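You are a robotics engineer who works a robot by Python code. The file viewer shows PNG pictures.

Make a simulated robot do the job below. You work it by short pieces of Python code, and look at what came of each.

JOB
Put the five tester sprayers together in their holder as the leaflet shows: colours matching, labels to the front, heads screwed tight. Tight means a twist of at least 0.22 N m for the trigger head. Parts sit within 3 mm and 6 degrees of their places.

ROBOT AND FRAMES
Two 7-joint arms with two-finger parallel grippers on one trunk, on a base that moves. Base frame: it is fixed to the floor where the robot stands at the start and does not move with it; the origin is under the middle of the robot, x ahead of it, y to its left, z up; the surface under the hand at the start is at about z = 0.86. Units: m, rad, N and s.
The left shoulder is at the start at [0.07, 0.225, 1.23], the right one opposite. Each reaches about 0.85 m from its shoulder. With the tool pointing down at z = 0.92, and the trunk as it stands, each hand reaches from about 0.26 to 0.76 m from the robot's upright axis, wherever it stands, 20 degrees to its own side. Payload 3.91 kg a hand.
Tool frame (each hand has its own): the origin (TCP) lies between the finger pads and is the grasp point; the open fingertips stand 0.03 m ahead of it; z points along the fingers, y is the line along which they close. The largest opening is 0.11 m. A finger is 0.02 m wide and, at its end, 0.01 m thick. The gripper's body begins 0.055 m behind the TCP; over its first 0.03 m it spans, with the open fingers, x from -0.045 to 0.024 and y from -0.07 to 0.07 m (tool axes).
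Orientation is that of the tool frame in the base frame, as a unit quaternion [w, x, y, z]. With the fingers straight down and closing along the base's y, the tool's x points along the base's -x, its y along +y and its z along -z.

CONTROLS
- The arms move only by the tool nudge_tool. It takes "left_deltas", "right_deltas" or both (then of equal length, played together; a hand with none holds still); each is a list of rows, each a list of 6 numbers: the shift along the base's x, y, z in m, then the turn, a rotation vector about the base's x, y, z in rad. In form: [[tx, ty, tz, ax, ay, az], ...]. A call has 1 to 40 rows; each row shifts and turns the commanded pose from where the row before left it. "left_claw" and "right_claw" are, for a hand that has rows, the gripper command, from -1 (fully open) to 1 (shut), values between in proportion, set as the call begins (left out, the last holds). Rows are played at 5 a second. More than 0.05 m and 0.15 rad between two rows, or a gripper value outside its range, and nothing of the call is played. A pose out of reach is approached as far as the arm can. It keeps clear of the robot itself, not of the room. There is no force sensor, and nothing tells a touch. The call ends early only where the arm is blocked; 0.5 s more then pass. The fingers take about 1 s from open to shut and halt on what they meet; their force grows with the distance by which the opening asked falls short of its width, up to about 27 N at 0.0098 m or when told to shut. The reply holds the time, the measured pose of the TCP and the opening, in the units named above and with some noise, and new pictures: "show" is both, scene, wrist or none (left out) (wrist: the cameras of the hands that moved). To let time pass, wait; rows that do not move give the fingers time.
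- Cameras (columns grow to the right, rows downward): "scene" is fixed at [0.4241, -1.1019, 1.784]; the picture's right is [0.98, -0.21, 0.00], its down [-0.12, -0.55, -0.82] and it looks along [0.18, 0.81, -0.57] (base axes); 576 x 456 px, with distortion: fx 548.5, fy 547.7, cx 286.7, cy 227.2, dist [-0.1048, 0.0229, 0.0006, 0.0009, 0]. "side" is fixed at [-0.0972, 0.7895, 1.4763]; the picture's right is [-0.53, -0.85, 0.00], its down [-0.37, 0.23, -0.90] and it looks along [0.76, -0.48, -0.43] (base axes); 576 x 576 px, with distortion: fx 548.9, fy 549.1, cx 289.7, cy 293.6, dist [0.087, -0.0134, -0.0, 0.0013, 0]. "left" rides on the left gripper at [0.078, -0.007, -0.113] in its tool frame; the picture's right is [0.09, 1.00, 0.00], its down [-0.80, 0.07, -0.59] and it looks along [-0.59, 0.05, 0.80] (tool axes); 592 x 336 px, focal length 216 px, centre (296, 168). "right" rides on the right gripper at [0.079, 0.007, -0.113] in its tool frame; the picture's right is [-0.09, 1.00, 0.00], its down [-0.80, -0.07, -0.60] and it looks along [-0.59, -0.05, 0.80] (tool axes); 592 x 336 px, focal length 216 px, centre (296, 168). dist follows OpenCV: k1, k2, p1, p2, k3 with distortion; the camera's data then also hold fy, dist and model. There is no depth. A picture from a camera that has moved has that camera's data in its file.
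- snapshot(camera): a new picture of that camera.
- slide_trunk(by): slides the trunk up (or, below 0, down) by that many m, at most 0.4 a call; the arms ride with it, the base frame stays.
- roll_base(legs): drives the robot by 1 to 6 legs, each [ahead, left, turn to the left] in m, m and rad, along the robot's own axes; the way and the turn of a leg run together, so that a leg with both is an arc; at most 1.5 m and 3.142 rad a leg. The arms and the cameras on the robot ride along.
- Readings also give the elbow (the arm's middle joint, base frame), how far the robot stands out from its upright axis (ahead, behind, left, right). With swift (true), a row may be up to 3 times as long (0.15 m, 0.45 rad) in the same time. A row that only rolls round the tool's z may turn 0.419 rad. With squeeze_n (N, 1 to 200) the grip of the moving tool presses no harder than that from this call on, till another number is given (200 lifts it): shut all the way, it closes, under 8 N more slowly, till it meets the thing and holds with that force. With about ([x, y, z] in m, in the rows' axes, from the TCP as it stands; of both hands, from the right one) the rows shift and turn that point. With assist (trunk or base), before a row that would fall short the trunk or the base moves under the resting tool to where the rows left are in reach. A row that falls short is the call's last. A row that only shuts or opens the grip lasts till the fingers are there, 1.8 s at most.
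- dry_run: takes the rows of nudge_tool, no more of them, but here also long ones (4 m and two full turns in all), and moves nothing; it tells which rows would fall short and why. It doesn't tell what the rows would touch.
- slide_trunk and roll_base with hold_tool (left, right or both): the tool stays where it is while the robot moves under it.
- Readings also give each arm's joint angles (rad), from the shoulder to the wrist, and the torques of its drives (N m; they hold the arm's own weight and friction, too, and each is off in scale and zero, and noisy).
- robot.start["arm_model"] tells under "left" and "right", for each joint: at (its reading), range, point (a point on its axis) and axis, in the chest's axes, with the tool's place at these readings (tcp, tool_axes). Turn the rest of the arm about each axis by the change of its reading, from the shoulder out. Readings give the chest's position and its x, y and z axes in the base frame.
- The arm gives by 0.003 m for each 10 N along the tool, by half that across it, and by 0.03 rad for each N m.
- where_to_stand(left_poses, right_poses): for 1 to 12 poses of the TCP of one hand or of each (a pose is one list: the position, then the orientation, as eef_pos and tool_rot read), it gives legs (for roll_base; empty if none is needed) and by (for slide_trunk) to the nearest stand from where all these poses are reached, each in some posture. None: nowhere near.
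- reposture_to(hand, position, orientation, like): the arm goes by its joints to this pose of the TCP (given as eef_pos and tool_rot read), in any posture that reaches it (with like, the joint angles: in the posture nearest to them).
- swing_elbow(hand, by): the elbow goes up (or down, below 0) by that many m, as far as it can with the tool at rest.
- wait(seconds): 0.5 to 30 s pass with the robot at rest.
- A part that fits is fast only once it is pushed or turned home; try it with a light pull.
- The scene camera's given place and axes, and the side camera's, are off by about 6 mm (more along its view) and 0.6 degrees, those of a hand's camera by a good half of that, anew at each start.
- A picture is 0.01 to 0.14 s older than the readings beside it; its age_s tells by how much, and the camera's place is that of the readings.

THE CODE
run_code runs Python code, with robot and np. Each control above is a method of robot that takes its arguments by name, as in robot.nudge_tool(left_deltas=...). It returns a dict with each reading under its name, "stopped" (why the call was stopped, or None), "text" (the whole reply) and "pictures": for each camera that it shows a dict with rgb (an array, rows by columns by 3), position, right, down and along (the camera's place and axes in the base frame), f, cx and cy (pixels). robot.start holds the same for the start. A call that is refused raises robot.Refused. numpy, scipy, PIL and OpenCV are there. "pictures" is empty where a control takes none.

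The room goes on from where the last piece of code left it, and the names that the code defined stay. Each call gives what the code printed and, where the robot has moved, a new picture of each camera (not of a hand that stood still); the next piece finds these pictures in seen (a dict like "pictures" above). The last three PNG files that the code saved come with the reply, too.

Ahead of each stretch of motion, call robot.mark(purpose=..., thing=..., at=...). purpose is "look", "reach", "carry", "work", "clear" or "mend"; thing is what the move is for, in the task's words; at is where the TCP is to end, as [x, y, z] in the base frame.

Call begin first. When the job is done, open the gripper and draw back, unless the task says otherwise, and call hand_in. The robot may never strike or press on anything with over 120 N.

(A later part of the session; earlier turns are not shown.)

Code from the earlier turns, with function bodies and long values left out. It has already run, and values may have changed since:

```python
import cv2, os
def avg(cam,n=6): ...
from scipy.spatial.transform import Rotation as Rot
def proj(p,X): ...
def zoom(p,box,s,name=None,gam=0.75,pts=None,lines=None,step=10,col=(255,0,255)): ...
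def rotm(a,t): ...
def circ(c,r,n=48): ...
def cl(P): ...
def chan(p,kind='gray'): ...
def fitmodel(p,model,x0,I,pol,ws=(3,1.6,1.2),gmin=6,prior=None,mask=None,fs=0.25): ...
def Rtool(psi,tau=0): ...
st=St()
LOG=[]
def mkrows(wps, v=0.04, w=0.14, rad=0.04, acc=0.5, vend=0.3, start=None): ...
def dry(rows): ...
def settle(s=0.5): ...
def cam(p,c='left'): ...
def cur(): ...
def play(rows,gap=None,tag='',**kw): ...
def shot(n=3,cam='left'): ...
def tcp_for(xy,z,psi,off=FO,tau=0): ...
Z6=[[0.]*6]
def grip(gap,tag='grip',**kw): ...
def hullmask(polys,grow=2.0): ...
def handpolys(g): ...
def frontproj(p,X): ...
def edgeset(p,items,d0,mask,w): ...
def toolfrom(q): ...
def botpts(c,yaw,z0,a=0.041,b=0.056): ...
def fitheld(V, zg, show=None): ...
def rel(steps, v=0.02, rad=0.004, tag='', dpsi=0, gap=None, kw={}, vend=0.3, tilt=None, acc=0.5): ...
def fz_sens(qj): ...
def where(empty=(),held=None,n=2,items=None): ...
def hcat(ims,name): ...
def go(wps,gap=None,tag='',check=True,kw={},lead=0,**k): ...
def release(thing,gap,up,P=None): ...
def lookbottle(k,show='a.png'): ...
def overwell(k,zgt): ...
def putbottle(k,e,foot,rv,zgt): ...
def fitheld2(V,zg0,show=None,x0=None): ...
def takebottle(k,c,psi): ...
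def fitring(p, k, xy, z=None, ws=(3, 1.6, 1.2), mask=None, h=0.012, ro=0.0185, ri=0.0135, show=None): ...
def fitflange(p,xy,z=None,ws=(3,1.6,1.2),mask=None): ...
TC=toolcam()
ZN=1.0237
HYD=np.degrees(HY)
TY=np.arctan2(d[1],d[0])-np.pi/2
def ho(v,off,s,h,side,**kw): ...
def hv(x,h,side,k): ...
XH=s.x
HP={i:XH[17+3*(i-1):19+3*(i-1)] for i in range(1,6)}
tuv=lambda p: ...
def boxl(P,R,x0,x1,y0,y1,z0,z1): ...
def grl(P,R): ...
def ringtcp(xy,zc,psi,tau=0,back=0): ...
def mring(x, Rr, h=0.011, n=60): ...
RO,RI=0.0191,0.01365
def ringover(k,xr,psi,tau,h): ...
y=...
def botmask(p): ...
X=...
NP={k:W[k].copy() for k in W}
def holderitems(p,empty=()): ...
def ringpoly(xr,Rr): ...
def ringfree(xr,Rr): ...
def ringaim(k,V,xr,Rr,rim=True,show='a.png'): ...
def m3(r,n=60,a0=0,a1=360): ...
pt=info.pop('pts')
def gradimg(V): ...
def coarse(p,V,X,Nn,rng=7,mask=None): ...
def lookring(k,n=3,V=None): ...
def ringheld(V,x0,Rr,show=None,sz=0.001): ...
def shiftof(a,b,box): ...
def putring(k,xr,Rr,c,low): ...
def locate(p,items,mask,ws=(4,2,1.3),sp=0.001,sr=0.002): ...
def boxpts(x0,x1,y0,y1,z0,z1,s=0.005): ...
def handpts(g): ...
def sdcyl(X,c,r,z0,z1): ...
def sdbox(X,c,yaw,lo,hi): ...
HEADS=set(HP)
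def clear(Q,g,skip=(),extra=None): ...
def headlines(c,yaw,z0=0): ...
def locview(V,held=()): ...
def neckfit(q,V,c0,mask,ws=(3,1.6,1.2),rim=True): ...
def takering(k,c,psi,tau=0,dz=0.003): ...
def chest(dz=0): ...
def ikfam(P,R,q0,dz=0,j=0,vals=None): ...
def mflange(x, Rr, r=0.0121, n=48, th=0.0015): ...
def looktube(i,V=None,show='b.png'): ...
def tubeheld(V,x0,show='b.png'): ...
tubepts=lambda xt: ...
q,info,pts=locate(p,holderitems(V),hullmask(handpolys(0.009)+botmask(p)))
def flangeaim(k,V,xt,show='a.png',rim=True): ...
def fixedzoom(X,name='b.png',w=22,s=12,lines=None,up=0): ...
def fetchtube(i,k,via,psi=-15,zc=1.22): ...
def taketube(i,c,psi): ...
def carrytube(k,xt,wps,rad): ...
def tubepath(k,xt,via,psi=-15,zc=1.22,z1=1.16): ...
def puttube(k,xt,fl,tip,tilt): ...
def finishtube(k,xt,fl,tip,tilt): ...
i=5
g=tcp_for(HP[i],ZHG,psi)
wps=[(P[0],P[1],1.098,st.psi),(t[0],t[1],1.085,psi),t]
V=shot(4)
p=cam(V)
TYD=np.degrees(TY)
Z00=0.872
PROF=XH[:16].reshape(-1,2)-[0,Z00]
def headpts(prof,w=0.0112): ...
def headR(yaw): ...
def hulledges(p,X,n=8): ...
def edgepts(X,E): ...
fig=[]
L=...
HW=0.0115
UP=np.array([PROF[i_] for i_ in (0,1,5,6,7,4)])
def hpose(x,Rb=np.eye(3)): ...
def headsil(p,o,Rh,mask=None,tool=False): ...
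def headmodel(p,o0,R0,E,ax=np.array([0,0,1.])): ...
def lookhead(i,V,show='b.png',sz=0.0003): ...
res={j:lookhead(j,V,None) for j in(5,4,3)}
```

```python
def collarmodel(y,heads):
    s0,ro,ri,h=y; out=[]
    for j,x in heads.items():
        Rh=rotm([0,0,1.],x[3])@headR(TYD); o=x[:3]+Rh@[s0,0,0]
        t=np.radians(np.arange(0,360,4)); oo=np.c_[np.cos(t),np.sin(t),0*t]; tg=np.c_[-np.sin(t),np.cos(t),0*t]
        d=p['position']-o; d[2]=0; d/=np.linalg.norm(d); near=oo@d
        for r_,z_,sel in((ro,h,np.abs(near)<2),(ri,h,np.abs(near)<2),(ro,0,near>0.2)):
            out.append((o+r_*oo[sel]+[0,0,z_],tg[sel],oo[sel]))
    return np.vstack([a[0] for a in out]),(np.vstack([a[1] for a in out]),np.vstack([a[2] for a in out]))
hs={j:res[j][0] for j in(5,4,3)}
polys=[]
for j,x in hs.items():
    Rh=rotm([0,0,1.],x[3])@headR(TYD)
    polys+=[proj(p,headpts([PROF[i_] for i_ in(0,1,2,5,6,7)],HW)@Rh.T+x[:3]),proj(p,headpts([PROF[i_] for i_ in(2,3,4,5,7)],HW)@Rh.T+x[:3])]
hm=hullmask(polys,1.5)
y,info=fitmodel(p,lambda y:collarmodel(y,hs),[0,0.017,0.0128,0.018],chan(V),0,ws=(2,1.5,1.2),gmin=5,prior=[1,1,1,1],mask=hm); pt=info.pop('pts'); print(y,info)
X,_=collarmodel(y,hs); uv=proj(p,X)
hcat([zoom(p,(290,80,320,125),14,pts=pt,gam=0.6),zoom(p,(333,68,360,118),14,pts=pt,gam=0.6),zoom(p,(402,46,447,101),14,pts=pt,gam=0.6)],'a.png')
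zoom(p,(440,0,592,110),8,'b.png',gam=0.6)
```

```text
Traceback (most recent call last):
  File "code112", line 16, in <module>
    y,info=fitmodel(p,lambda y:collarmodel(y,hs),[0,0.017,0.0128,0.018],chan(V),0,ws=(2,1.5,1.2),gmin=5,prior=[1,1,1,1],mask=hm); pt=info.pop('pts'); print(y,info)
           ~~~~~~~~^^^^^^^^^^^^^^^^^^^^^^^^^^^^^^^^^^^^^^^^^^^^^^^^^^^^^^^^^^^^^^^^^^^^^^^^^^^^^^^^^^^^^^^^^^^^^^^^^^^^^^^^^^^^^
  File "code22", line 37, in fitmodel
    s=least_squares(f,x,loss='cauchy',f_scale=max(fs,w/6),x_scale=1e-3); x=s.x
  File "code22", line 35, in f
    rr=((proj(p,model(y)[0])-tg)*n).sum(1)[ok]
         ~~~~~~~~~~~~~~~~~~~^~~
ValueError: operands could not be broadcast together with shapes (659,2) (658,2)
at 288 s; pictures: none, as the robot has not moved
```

```python
def collarmodel(y,heads):
    s0,ro,ri,h=y; out=[]
    for j,x in heads.items():
        Rh=rotm([0,0,1.],x[3])@headR(TYD); o=x[:3]+Rh@[s0,0,0]
        t=np.radians(np.arange(0,360,4)); oo=np.c_[np.cos(t),np.sin(t),0*t]; tg=np.c_[-np.sin(t),np.cos(t),0*t]
        d=p['position']-x[:3]; d[2]=0; d/=np.linalg.norm(d); near=oo@d
        for r_,z_,sel in((ro,h,np.abs(near)<2),(ri,h,np.abs(near)<2),(ro,0,near>0.2)):
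            out.append((o+r_*oo[sel]+[0,0,z_],tg[sel],oo[sel]))
    return np.vstack([a[0] for a in out]),(np.vstack([a[1] for a in out]),np.vstack([a[2] for a in out]))
y,info=fitmodel(p,lambda y:collarmodel(y,hs),[0,0.017,0.0128,0.018],chan(V),0,ws=(2,1.5,1.2),gmin=5,prior=[1,1,1,1],mask=hm); pt=info.pop('pts'); print(y,info)
hcat([zoom(p,(290,80,320,125),14,pts=pt,gam=0.6),zoom(p,(333,68,360,118),14,pts=pt,gam=0.6),zoom(p,(402,46,447,101),14,pts=pt,gam=0.6)],'a.png')
zoom(p,(440,0,592,110),8,'b.png',gam=0.6)
S=avg('side',8); zoom(S,(315,300,435,400),10,'c.png',gam=0.7)
```

```text
[-0.0001  0.017   0.0114  0.019 ] {'n': 133, 'of': 658, 'rms': 0.26}
at 288 s; pictures: a.png, b.png, c.png
```

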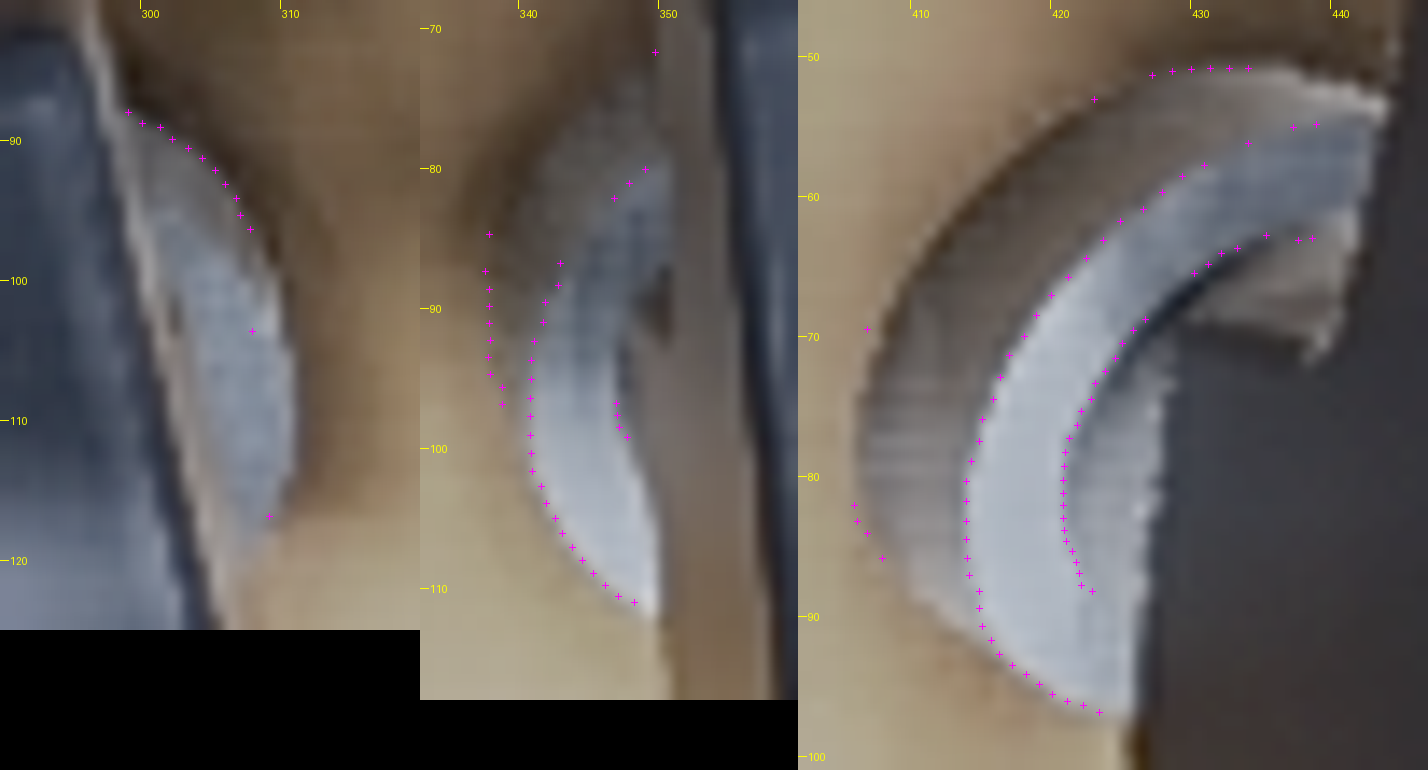

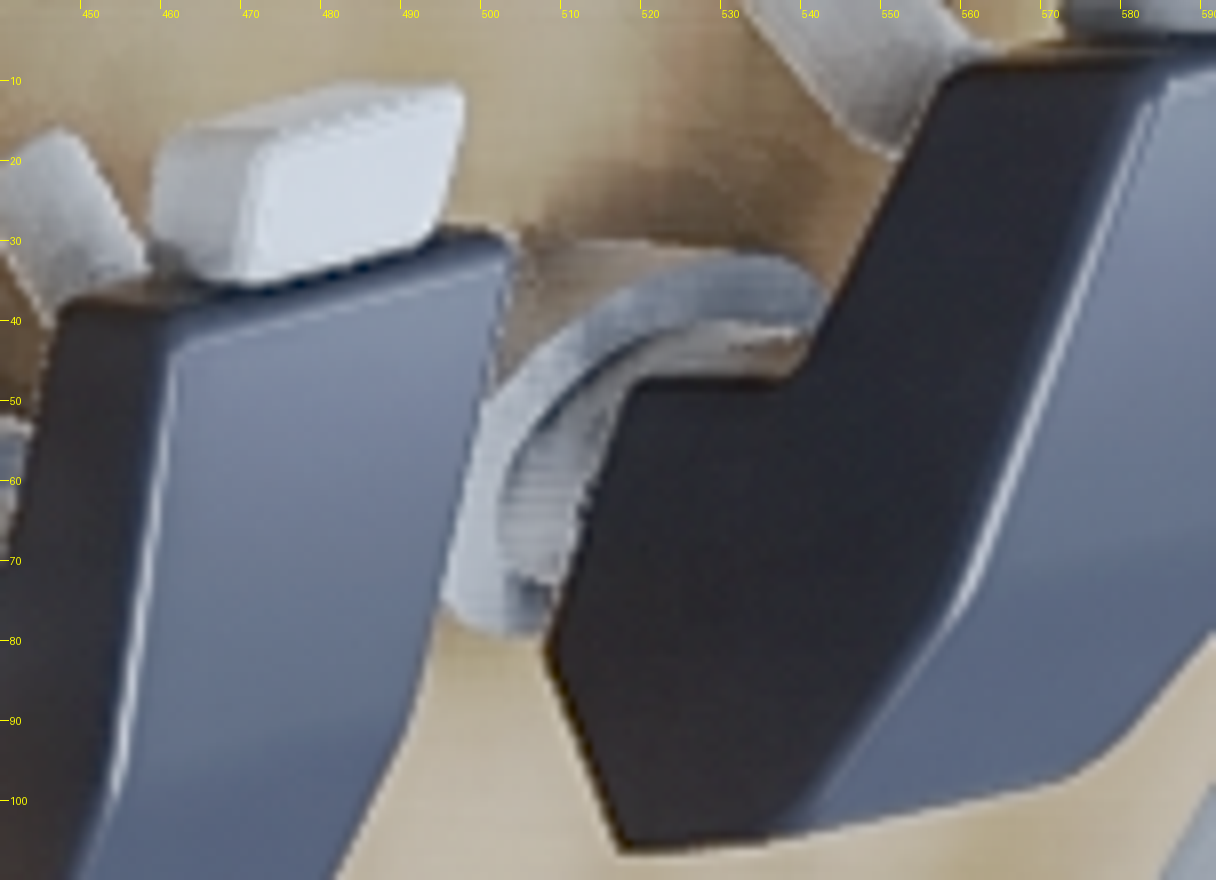

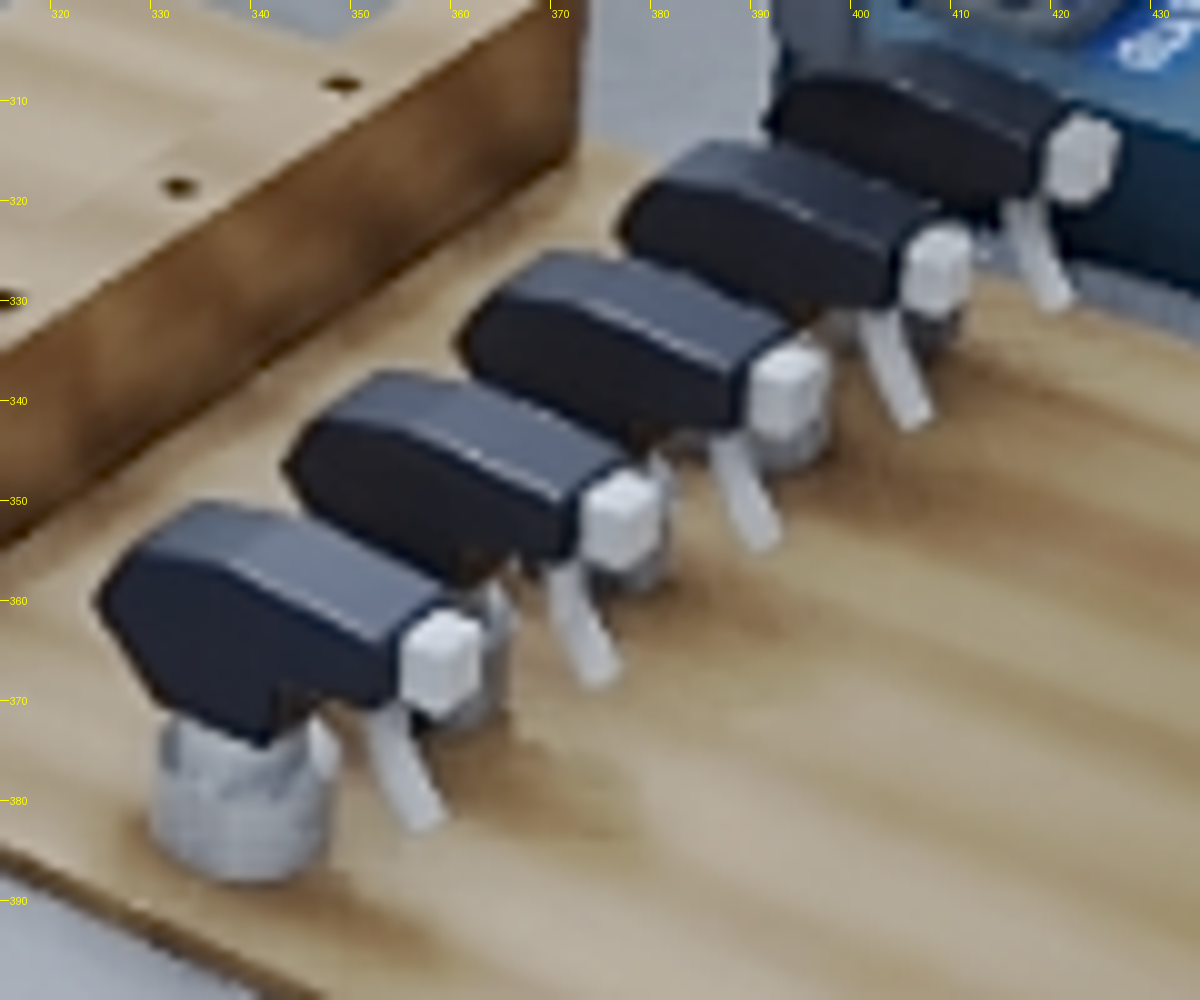

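```python
HG=0.060   # TCP above the collar's lower edge
def headheld(V,o0,show='b.png',sz=0.0005):
    tc=dict(TC); tc['rgb']=V['rgb']; hm=hullmask(handpolys(st.r['left_finger_gap']),1.0); R0=np.eye(3); o0=np.array(o0[:3])
    E=headsil(TC,o0,R0); m=headmodel(TC,o0,R0,E,ax=np.array([0,1.,0]))
    x,info=fitmodel(TC,m,np.r_[o0,0],chan(V),1,ws=(3,1.6,1.2),gmin=5,prior=[1,1,sz,0.002],mask=hm); pt=info.pop('pts')
    print('   head in hand',x,info)
    if show: zoom(tc,(245,70,345,200),7,show,pts=pt,gam=0.6,lines=[proj(TC,cl(circ(x[:3]-[0,0,h_],0.017))) for h_ in(0,)])
    return x
def takehead(i,x):
    yaw=TYD+np.degrees(x[3]); t=tcp_for(x[:2],x[2]+HG,yaw); P=cur()[0]
    go([(t[0],t[1],P[2]-0.014,yaw),t],tag='down',v=0.011,rad=0.01,vend=0.2)
    grip(0,squeeze_n=200)
    V=shot(3); Pa=np.mean([cur()[0],st.r['left_eef_pos'],LOG[-2][1],LOG[-2][0]['left_eef_pos']],0)
    o0=Rtool(st.psi).T@(np.array([x[0],x[1],Z00])-Pa); print('   expected',o0)
    return V,headheld(V,[o0[0],0.001,o0[2]])
x=res[5][0]
V,xh=takehead(5,x)
```

```text
down t 289.9 P [0.6702 0.0014 0.9335] read-P [ 0.5 -0.9 -0.2] psi 18.90 tilt [-0.0008  0.0012] gap 0.042
    q [1.361, 1.185, -2.115, 1.602, -0.833, -0.103, 2.513] tq [8.75, 2.01, 6.83, 0.07, -0.05, 0.09, -0.01] 
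grip t 291.1 P [0.6706 0.0007 0.9336] read-P [-0.4 -0.6 -0.2] psi 18.90 tilt [0.0079 0.001 ] gap 0.0242
    q [1.36, 1.182, -2.115, 1.604, -0.838, -0.108, 2.519] tq [8.76, 2.69, 6.56, -0.14, -0.07, 0.09, -0.05] 
   expected [-0.0015  0.0021  0.0614]
   head in hand [0.0047 0.0006 0.0584 0.0575] {'n': 34, 'of': 78, 'rms': 0.24}
at 291 s; pictures: scene, left, side, b.png
```

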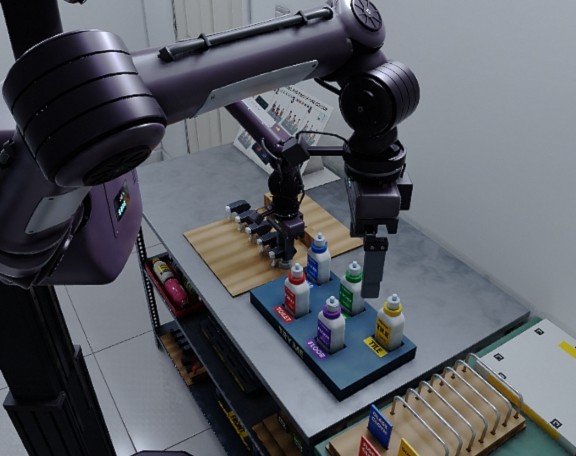

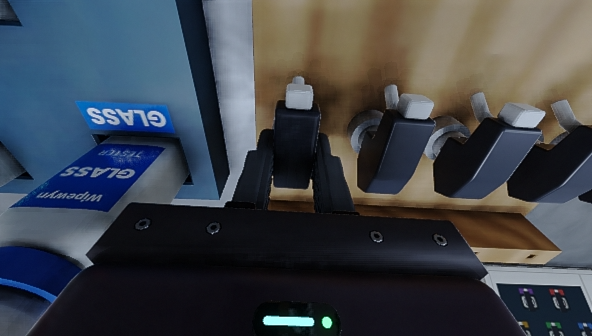

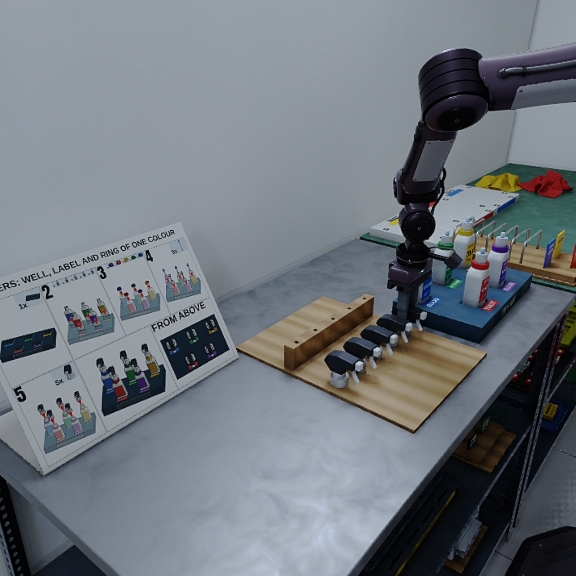

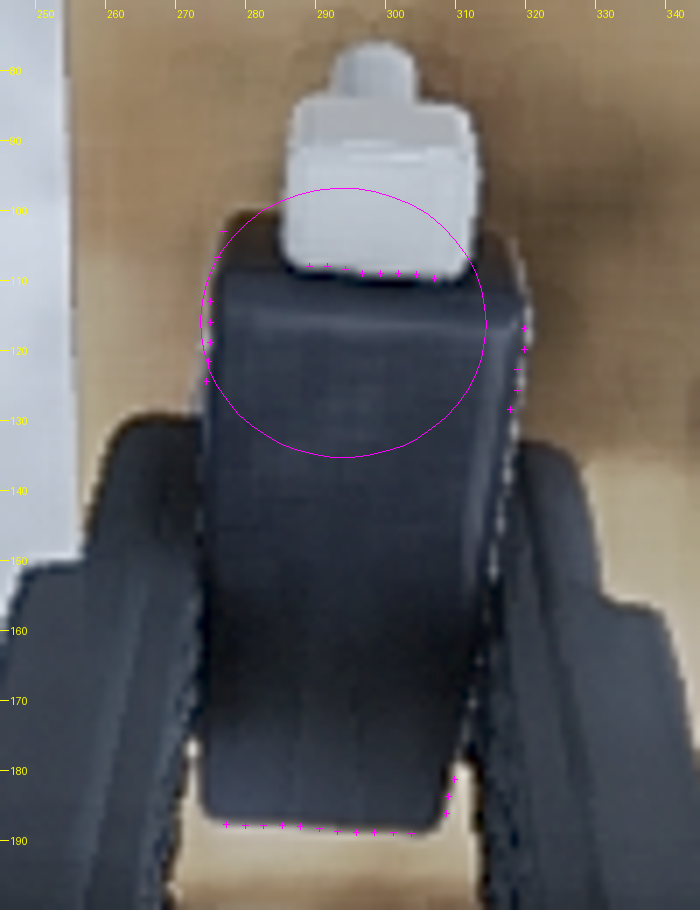

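```python
HW=0.0117
Vg=V; p=cam(V); Pt,Rt=cur()
def fithead(V,p,o,R0,fixz=False,mask=None,ws=(3,1.6,1.2)):
    E=headsil(p,o,R0); m=headmodel(p,o,R0,E)
    if fixz:
        x,info=fitmodel(p,lambda y:m(np.r_[y[:2],o[2],y[2]]),np.r_[o[:2],0],chan(V),1,ws=ws,gmin=5,mask=mask); x=np.r_[x[:2],o[2],x[2]]
    else: x,info=fitmodel(p,m,np.r_[o,0],chan(V),1,ws=ws,gmin=5,mask=mask)
    return x,info
hm=hullmask(handpolys(0.0242),1.0); pts=[]
for j in (5,4,3,2):
    for fz in (False,True):
        x_,info=fithead(V,p,np.r_[HP[j],Z00],headR(TYD),fz,hm); pt=info.pop('pts')
        print(j,fz,x_[:3],'yaw',round(TYD+np.degrees(x_[3]),2),'tool',Rt.T@(x_[:3]-Pt),info)
    pts.append(pt)
zoom(p,(260,70,592,215),4.5,'a.png',pts=np.vstack(pts),gam=0.6,lines=[proj(p,l) for j in(5,4,3,2) for l in headlines(HP[j],TY)]+[proj(p,cl(circ([*HP[j],0.891],0.017))) for j in(4,3,2)])
```

```text
5 False [0.6713 0.0018 0.8716] yaw 19.45 tool [-0.0009  0.0004  0.062 ] {'n': 31, 'of': 77, 'rms': 0.18}
5 True [0.6711 0.0017 0.872 ] yaw 19.31 tool [-0.0007  0.0003  0.0616] {'n': 31, 'of': 77, 'rms': 0.24}
4 False [0.6506 0.063  0.8716] yaw 17.19 tool [-0.0012  0.0649  0.0625] {'n': 53, 'of': 62, 'rms': 0.3}
4 True [0.6505 0.0627 0.872 ] yaw 17.31 tool [-0.0009  0.0646  0.0621] {'n': 53, 'of': 62, 'rms': 0.3}
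3 False [0.6304 0.1225 0.8716] yaw 17.38 tool [-0.0013  0.1278  0.063 ] {'n': 53, 'of': 71, 'rms': 0.27}
3 True [0.6304 0.122  0.872 ] yaw 17.42 tool [-0.0011  0.1273  0.0626] {'n': 55, 'of': 71, 'rms': 0.3}
2 False [0.6098 0.1747 0.8743] yaw 26.32 tool [0.0013 0.1838 0.0607] {'n': 21, 'of': 79, 'rms': 0.29}
2 True [0.6106 0.1789 0.872 ] yaw 26.09 tool [-0.0008  0.1875  0.063 ] {'n': 20, 'of': 79, 'rms': 0.29}
at 291 s; pictures: a.png
```

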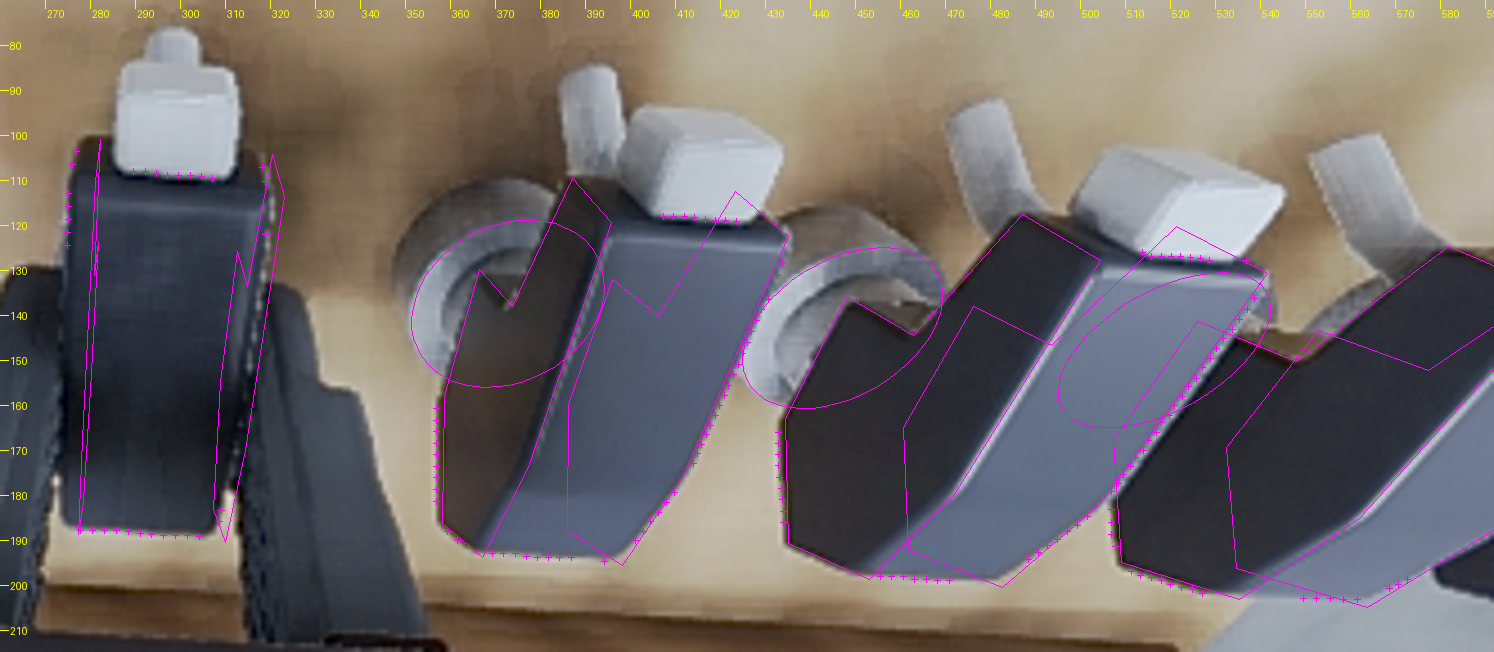

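```python
xh=np.array([-0.001,0.0009,0.062]); HEADS.discard(5); k='blue'
def headcloud(xh): return np.vstack([headpts(PROF,HW),circ([0,0,0],0.017),circ([0,0,-0.019],0.017),[[0.046,0,-0.05],[0.046,0,-0.063],[0.042,0,-0.026]]])+xh
def headover(k,xh,psi,h): return tcp_for(NP[k],ZN+h,psi,xh)
def headaim(k,V,xh,show='a.png'):
    p=cam(V); hp=handpolys(st.r['left_finger_gap'])
    q,info,pts=locate(p,holderitems(V),hullmask(hp+[proj(TC,headcloud(xh))]+botmask(p)+headmasks(p))); Pt,Rt=toolfrom(q)
    tilt=Rot.from_matrix(Rt@Rtool(st.psi,st.tau).T).as_rotvec(); low=Pt+Rt@xh
    print('   located',Pt,np.round(tilt,4),info,'\n   collar',low,'to neck mm',(NP[k]-low[:2])*1000,'height',round((low[2]-ZN)*1000,1))
    if show: zoom(q,(200,20,390,200),5,show,pts=pts,lines=[proj(q,cl(circ([*NP[k],ZN-0.019],RO))),proj(q,cl(circ([*NP[k],ZN-0.031],RO)))],gam=0.8)
    return low,tilt
HDONE={}
def headmasks(p): return [frontproj(p,headcloud(np.zeros(3))@Rtool(y_).T+[*NP[b_],ZN-0.017]) for b_,y_ in HDONE.items()]
P=cur()[0]; pw=HYD; t=headover(k,xh,pw,0.020)
wps=[(P[0],P[1],1.125,st.psi),(t[0],t[1],1.122,pw),t]
rows,Q=mkrows(wps,rad=[0.04,0.012],acc=0.25,v=0.035); print(len(rows),dry(rows),clear(Q,0.0242,extra=headcloud(xh)))
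robot.mark(purpose='carry',thing='trigger head',at=[float(v) for v in headover(k,xh,pw,-0.008)[:3]])
go(wps,rad=[0.04,0.012],acc=0.25,v=0.035,tag='carry'); settle(0.5)
V=shot(3); low,tilt=headaim(k,V,xh)
fixedzoom([*NP[k],ZN+0.01],'b.png',w=24,s=12,up=12,lines=[cl(circ([*NP[k],ZN],0.0125)),cl(circ(low,0.017))])
```

```text
12 None {'blue': np.float64(7.0), 'H4': np.float64(25.8)}
carry t 294.0 P [ 0.7311 -0.0965  1.1065] read-P [ 0.7  0.3 -0.3] psi 20.74 tilt [-0.0046 -0.0003] gap 0.0242
    q [1.665, 1.068, -1.888, 1.733, -1.326, 0.007, 2.803] tq [11.01, -0.07, 8.6, -0.32, -0.03, 0.02, -0.03] 
wait t 294.5 P [ 0.7311 -0.0969  1.1067] read-P [ 0.7  0.2 -0.3] psi 20.71 tilt [-0.0042 -0.0001] gap 0.0242
    q [1.665, 1.068, -1.888, 1.733, -1.326, 0.007, 2.801] tq [11.59, -0.24, 8.99, -0.07, -0.08, 0.07, 0.03] 
   located [ 0.731  -0.0976  1.1054] [-0.0036  0.0004 -0.0004] {'n': 216, 'of': 216, 'rms': 0.22, 'd': array([-0.6, -1.1,  0.8,  0.2,  0.4,  0.8])} 
   collar [ 0.7316 -0.0966  1.0434] to neck mm [0.7016 0.8441] height 19.7
at 294 s; pictures: scene, left, side, a.png, b.png
```

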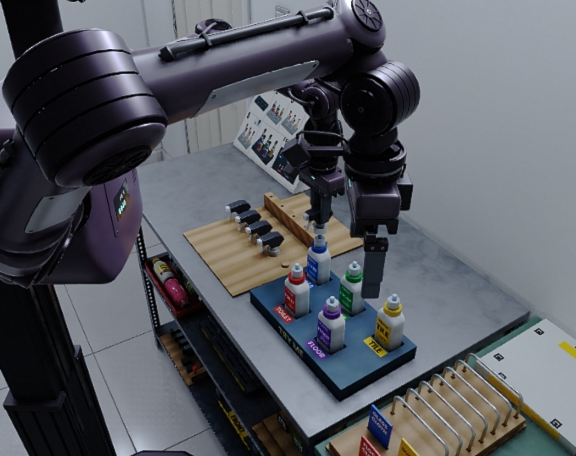

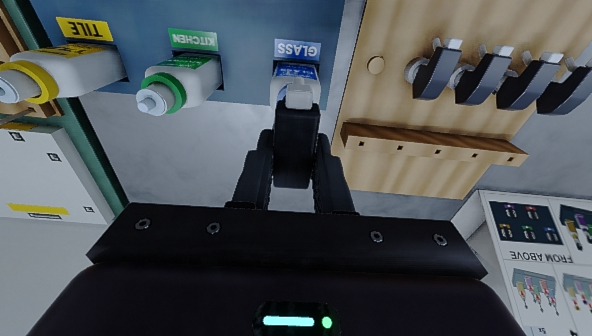

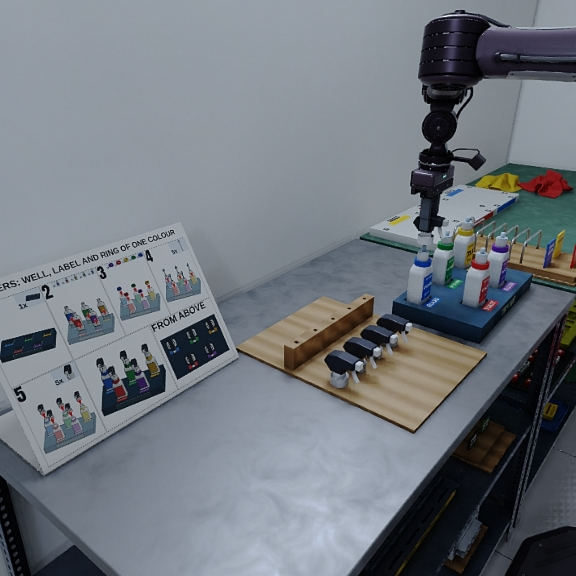

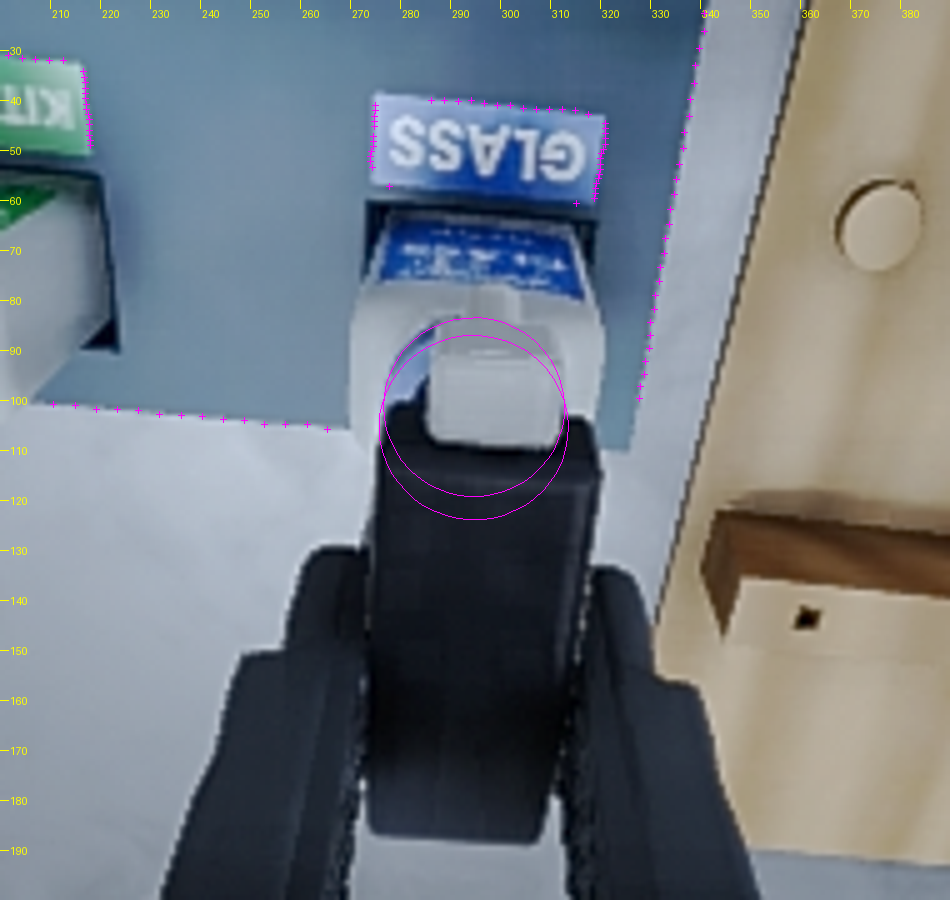

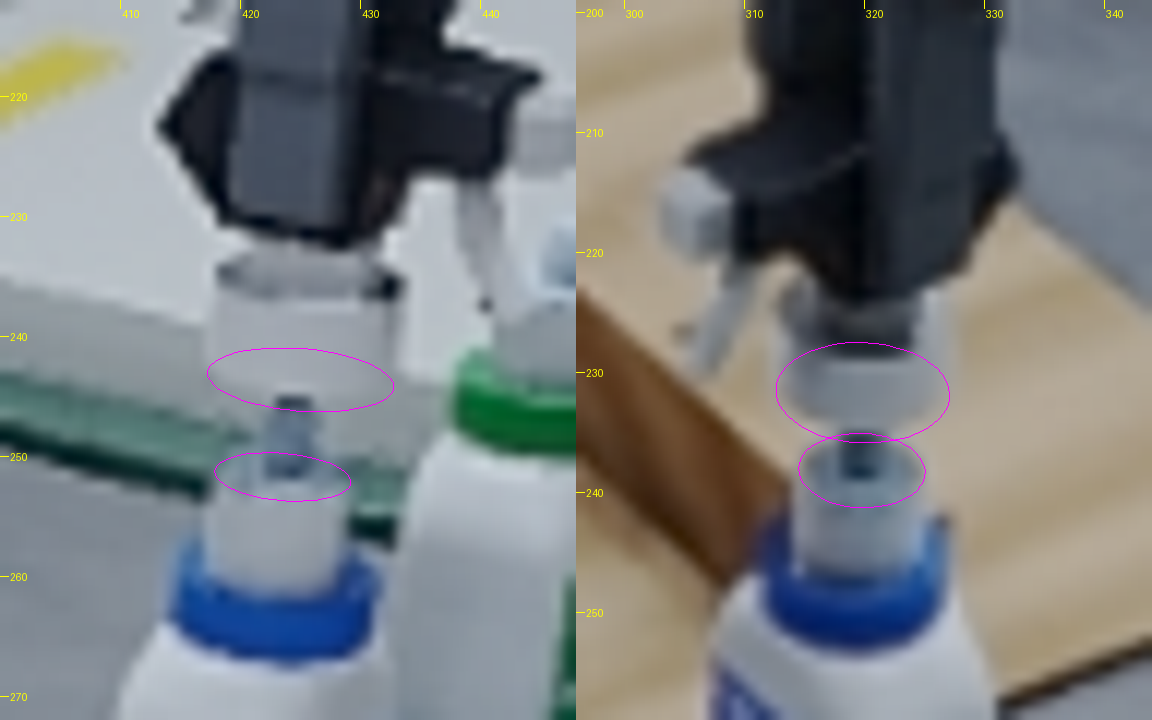

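```python
e=(NP[k]-low[:2])*0.7; h=low[2]-ZN-0.004
rel([(e[0],e[1],-h*0.4),(e[0],e[1],-h)],v=0.006,tag='close',vend=0.25)
V=shot(3); low,tilt=headaim(k,V,xh)
fixedzoom([*NP[k],ZN+0.0],'b.png',w=24,s=12,up=12,lines=[cl(circ([*NP[k],ZN-0.019],RO)),cl(circ(low,0.017))])
```

```text
close t 295.7 P [ 0.7313 -0.0964  1.0891] read-P [-0.5 -0.8  0. ] psi 20.70 tilt [-0.0041  0.0014] gap 0.0242
    q [1.63, 1.058, -1.895, 1.712, -1.292, -0.009, 2.791] tq [11.23, -0.38, 8.67, -0.63, -0.01, -0.02, 0.07] 
   located [ 0.7314 -0.0969  1.0894] [-0.0041  0.0011 -0.0009] {'n': 212, 'of': 212, 'rms': 0.21, 'd': array([-0.4,  0.1, -0.3, -0.3, -0.7,  0.7])} 
   collar [ 0.732  -0.0959  1.0274] to neck mm [0.3194 0.1738] height 3.7
at 296 s; pictures: scene, left, side, a.png, b.png
```

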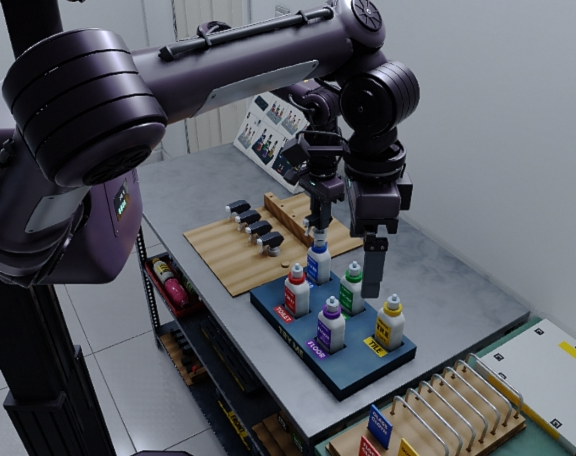

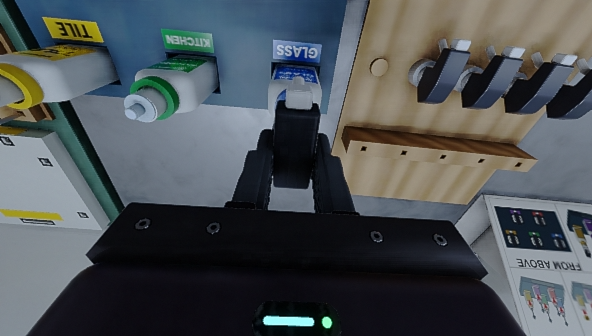

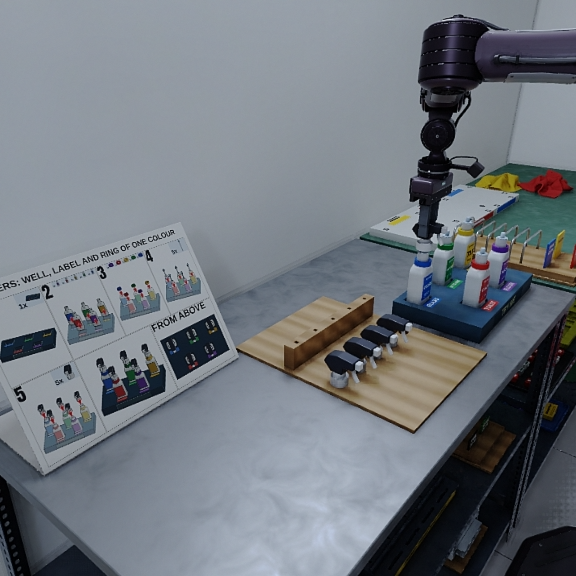

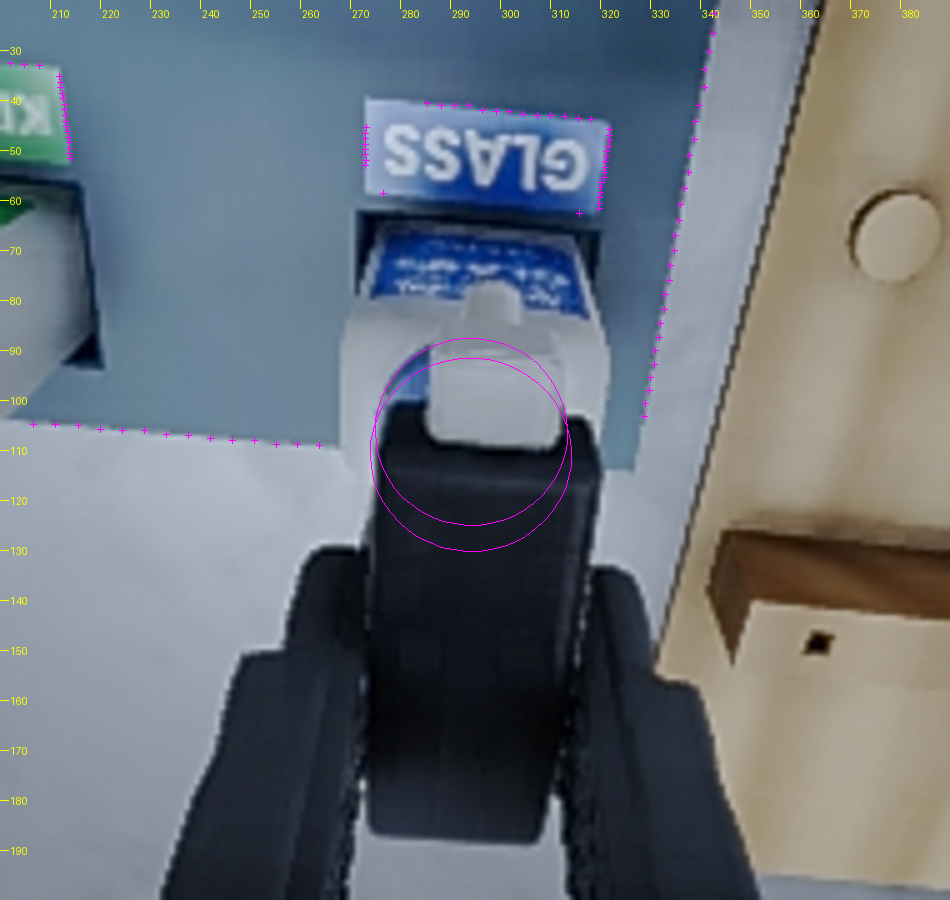

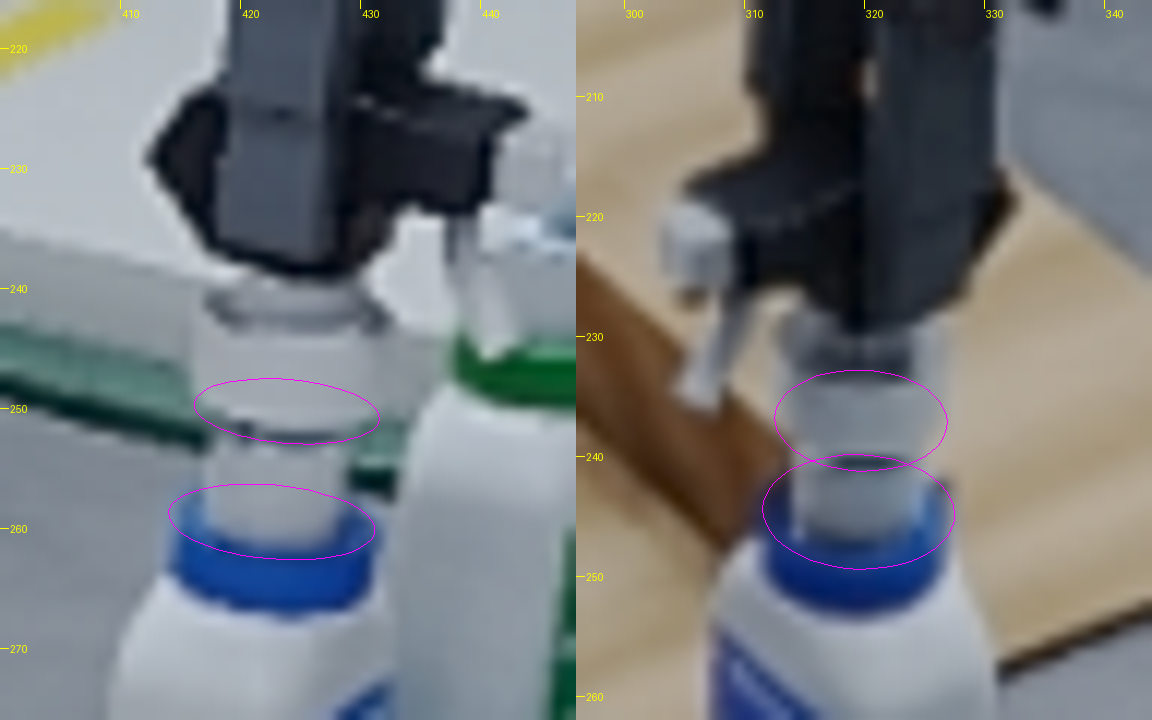

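```python
robot.mark(purpose='work',thing='trigger head',at=[float(v) for v in headover(k,xh,pw,-0.017)[:3]])
e=(NP[k]-low[:2])*0.7; zc=low[2]-ZN-0.008
rel([(e[0],e[1],-0.008)],v=0.003,tag='enter')
V=shot(3); low,tilt=headaim(k,V,xh,None); print('commanded height',zc*1000)
```

```text
enter t 297.0 P [ 0.7311 -0.096   1.0822] read-P [ 1.3  0.7 -0.6] psi 20.71 tilt [-0.0049  0.0005] gap 0.0242
    q [1.614, 1.056, -1.899, 1.702, -1.274, -0.016, 2.784] tq [11.12, -0.44, 8.47, -0.54, -0.02, 0.05, 0.01] 
   located [ 0.7319 -0.0959  1.082 ] [-0.0042 -0.0003 -0.0004] {'n': 220, 'of': 220, 'rms': 0.21, 'd': array([-0.2,  0.3,  0.6, -1.1,  0. ,  0.5])} 
   collar [ 0.7325 -0.0949  1.02  ] to neck mm [-0.2433 -0.8201] height -3.7
commanded height -4.321042175810856
at 297 s; pictures: scene, left, side
```

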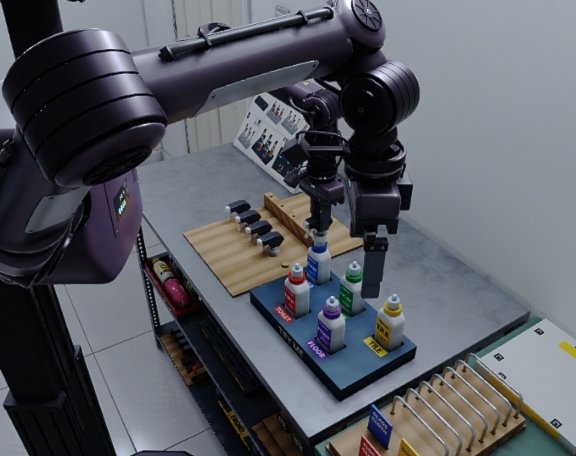

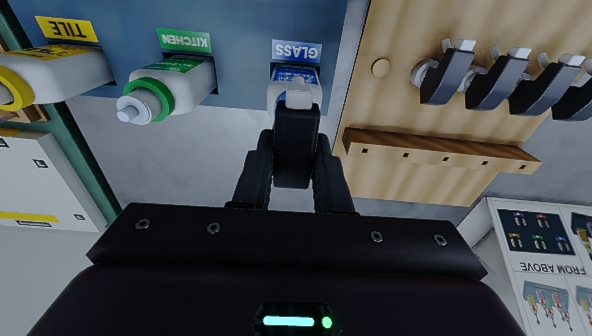

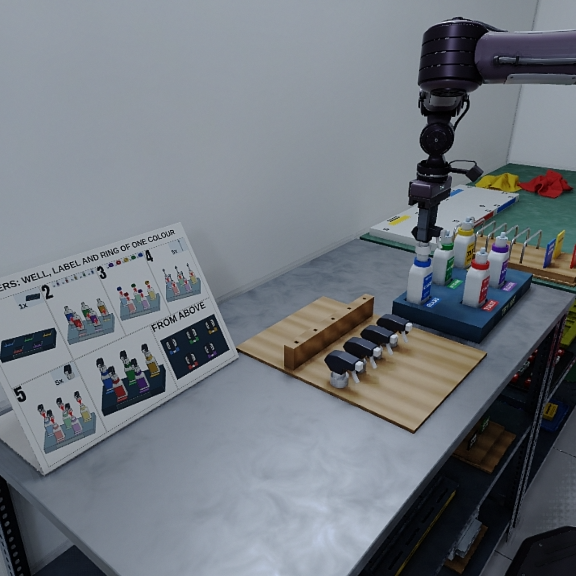

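```python
zc=low[2]-ZN; tq0=np.array([11.2,-0.4,8.6])
for n in range(3):
    e=(NP[k]-low[:2])*0.5; zc-=0.005
    rel([(e[0],e[1],-0.005)],v=0.003,tag='push')
    V=shot(3); low,tilt=headaim(k,V,xh,None); tq=np.array(st.r['left_joint torques']); F=-((tq[0]-tq0[0])*0.4+(tq[2]-tq0[2])*0.3)/0.25
    print('commanded height',round(zc*1000,1),'F~',round(F,1))
    if low[2]-ZN-zc>0.0012 or F>4: break
fixedzoom([*NP[k],ZN+0.0],'b.png',w=24,s=12,up=12,lines=[cl(circ([*NP[k],ZN-0.019],RO)),cl(circ(low,0.017))])
```

```text
push t 297.9 P [ 0.7309 -0.097   1.0825] read-P [ 0.4 -1.  -1.2] psi 20.73 tilt [-0.0027  0.0002] gap 0.0242
    q [1.607, 1.045, -1.899, 1.695, -1.272, -0.019, 2.786] tq [8.33, -0.67, 6.58, -0.21, 0.36, 0.2, -0.03] 
   located [ 0.7315 -0.0976  1.0809] [-0.0017  0.0003 -0.0008] {'n': 217, 'of': 217, 'rms': 0.22, 'd': array([-0.9, -0.8,  1.4, -0.4,  0.3,  1.2])} 
   collar [ 0.7321 -0.0966  1.0189] to neck mm [0.2138 0.8078] height -4.8
commanded height -8.7 F~ 7.0
at 298 s; pictures: scene, side, b.png
```

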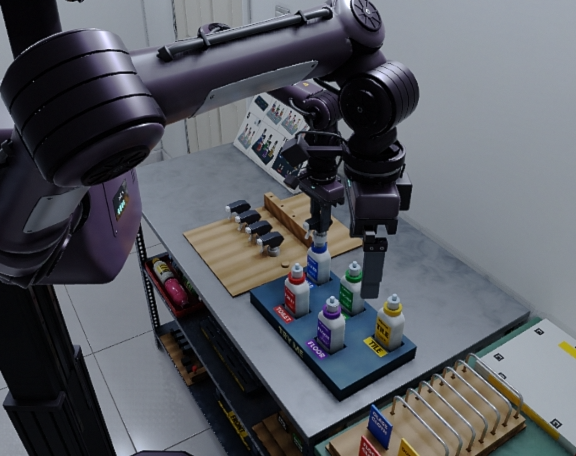

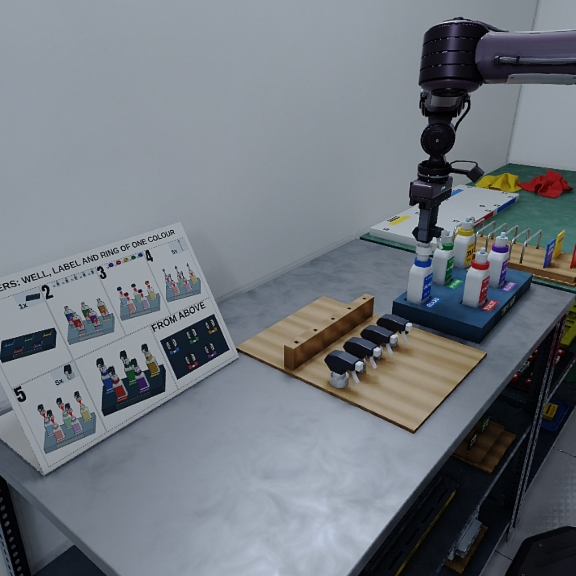

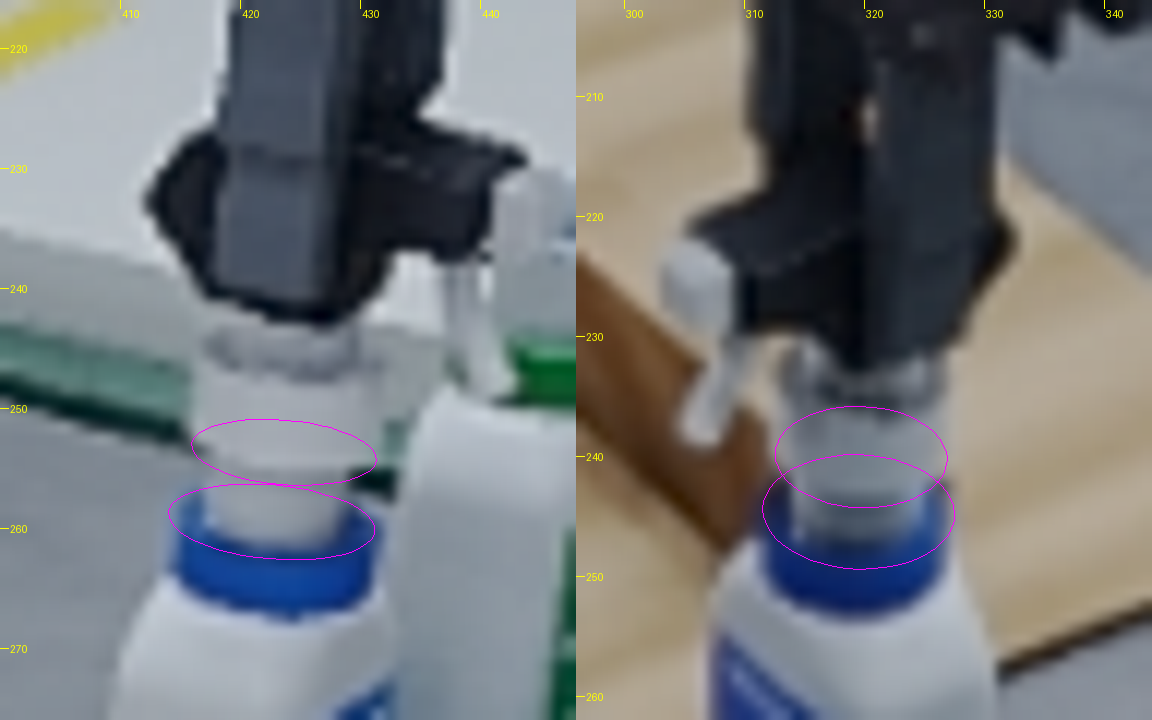

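```python
SL=[]
def tq7(n=1): return st.r['left_joint torques'][6]
def turn(deg,dz=0,e=(0,0),w=0.14,tag='turn',gap=None,lead=0,look=True,acc=0.5,vend=0.4):
    n=1
    while True:
        k_=np.arange(n); sp=np.minimum(1,np.minimum(acc*(k_+1),vend*(n-k_)+0.1))
        if sp.sum()*w>=abs(np.radians(deg)): break
        n+=1
    f=sp/sp.sum(); rows=Z6*lead+[[float(e[0]*a),float(e[1]*a),float(dz*a),0.,0.,float(np.radians(deg)*a)] for a in f]
    t=dry(rows)
    if t: raise RuntimeError(t)
    for i_ in range(0,len(rows),40):
        st.psi+=np.degrees(sum(r_[5] for r_ in rows[i_:i_+40])); r=play(rows[i_:i_+40],gap if i_==0 else None,tag)
        if r['stopped']: raise RuntimeError('stopped')
    return r
def state(k,xh,show=None):
    V=shot(3); low,tilt=headaim(k,V,xh,show); tq=st.r['left_joint torques']
    SL.append((k,st.psi,low.copy(),list(tq),st.r['left_finger_gap'],zc)); print('   psi',round(st.psi,1),'cmd height',round(zc*1000,1),'J7 torque',tq[6]); return V,low
for d in (-30,-45):
    turn(d); V,low=state(k,xh)
    if abs(tq7())>0.15: break
fixedzoom([*NP[k],ZN+0.0],'b.png',w=24,s=12,up=12,lines=[cl(circ([*NP[k],ZN-0.019],RO)),cl(circ(low,0.017))])
```

```text
turn t 299.2 P [ 0.7318 -0.0964  1.0812] read-P [ 1.  -2.3 -0.9] psi -9.00 tilt [0.0007 0.0057] gap 0.0242
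    q [1.681, 1.031, -1.981, 1.698, -1.253, 0.017, 2.283] tq [9.06, -1.09, 6.33, -0.49, 0.27, -0.09, -0.02] 
   located [ 0.7321 -0.0972  1.0806] [-0.0001  0.0056  0.005 ] {'n': 268, 'of': 268, 'rms': 0.18, 'd': array([-1.1, -0.1,  0.6, -0.1,  2.4, -4.5])} 
   collar [ 0.7329 -0.0965  1.0186] to neck mm [-0.603  0.748] height -5.1
   psi -9.0 cmd height -8.7 J7 torque -0.02
turn t 300.9 P [ 0.7313 -0.0969  1.0798] read-P [-0.9 -0.2  1. ] psi -54.40 tilt [0.0034 0.0006] gap 0.0242
    q [1.71, 1.026, -2.039, 1.71, -1.218, 0.019, 1.503] tq [9.48, -0.59, 6.53, -0.09, 0.19, 0.16, -0.05] 
   located [ 0.7306 -0.0965  1.0804] [ 0.003   0.0012 -0.001 ] {'n': 179, 'of': 184, 'rms': 0.18, 'd': array([-0.1, -0.2, -1. ,  0.1, -1.2,  0.4])} 
   collar [ 0.7319 -0.0966  1.0184] to neck mm [0.4056 0.887 ] height -5.3
   psi -54.4 cmd height -8.7 J7 torque -0.05
at 301 s; pictures: scene, left, side, b.png
```

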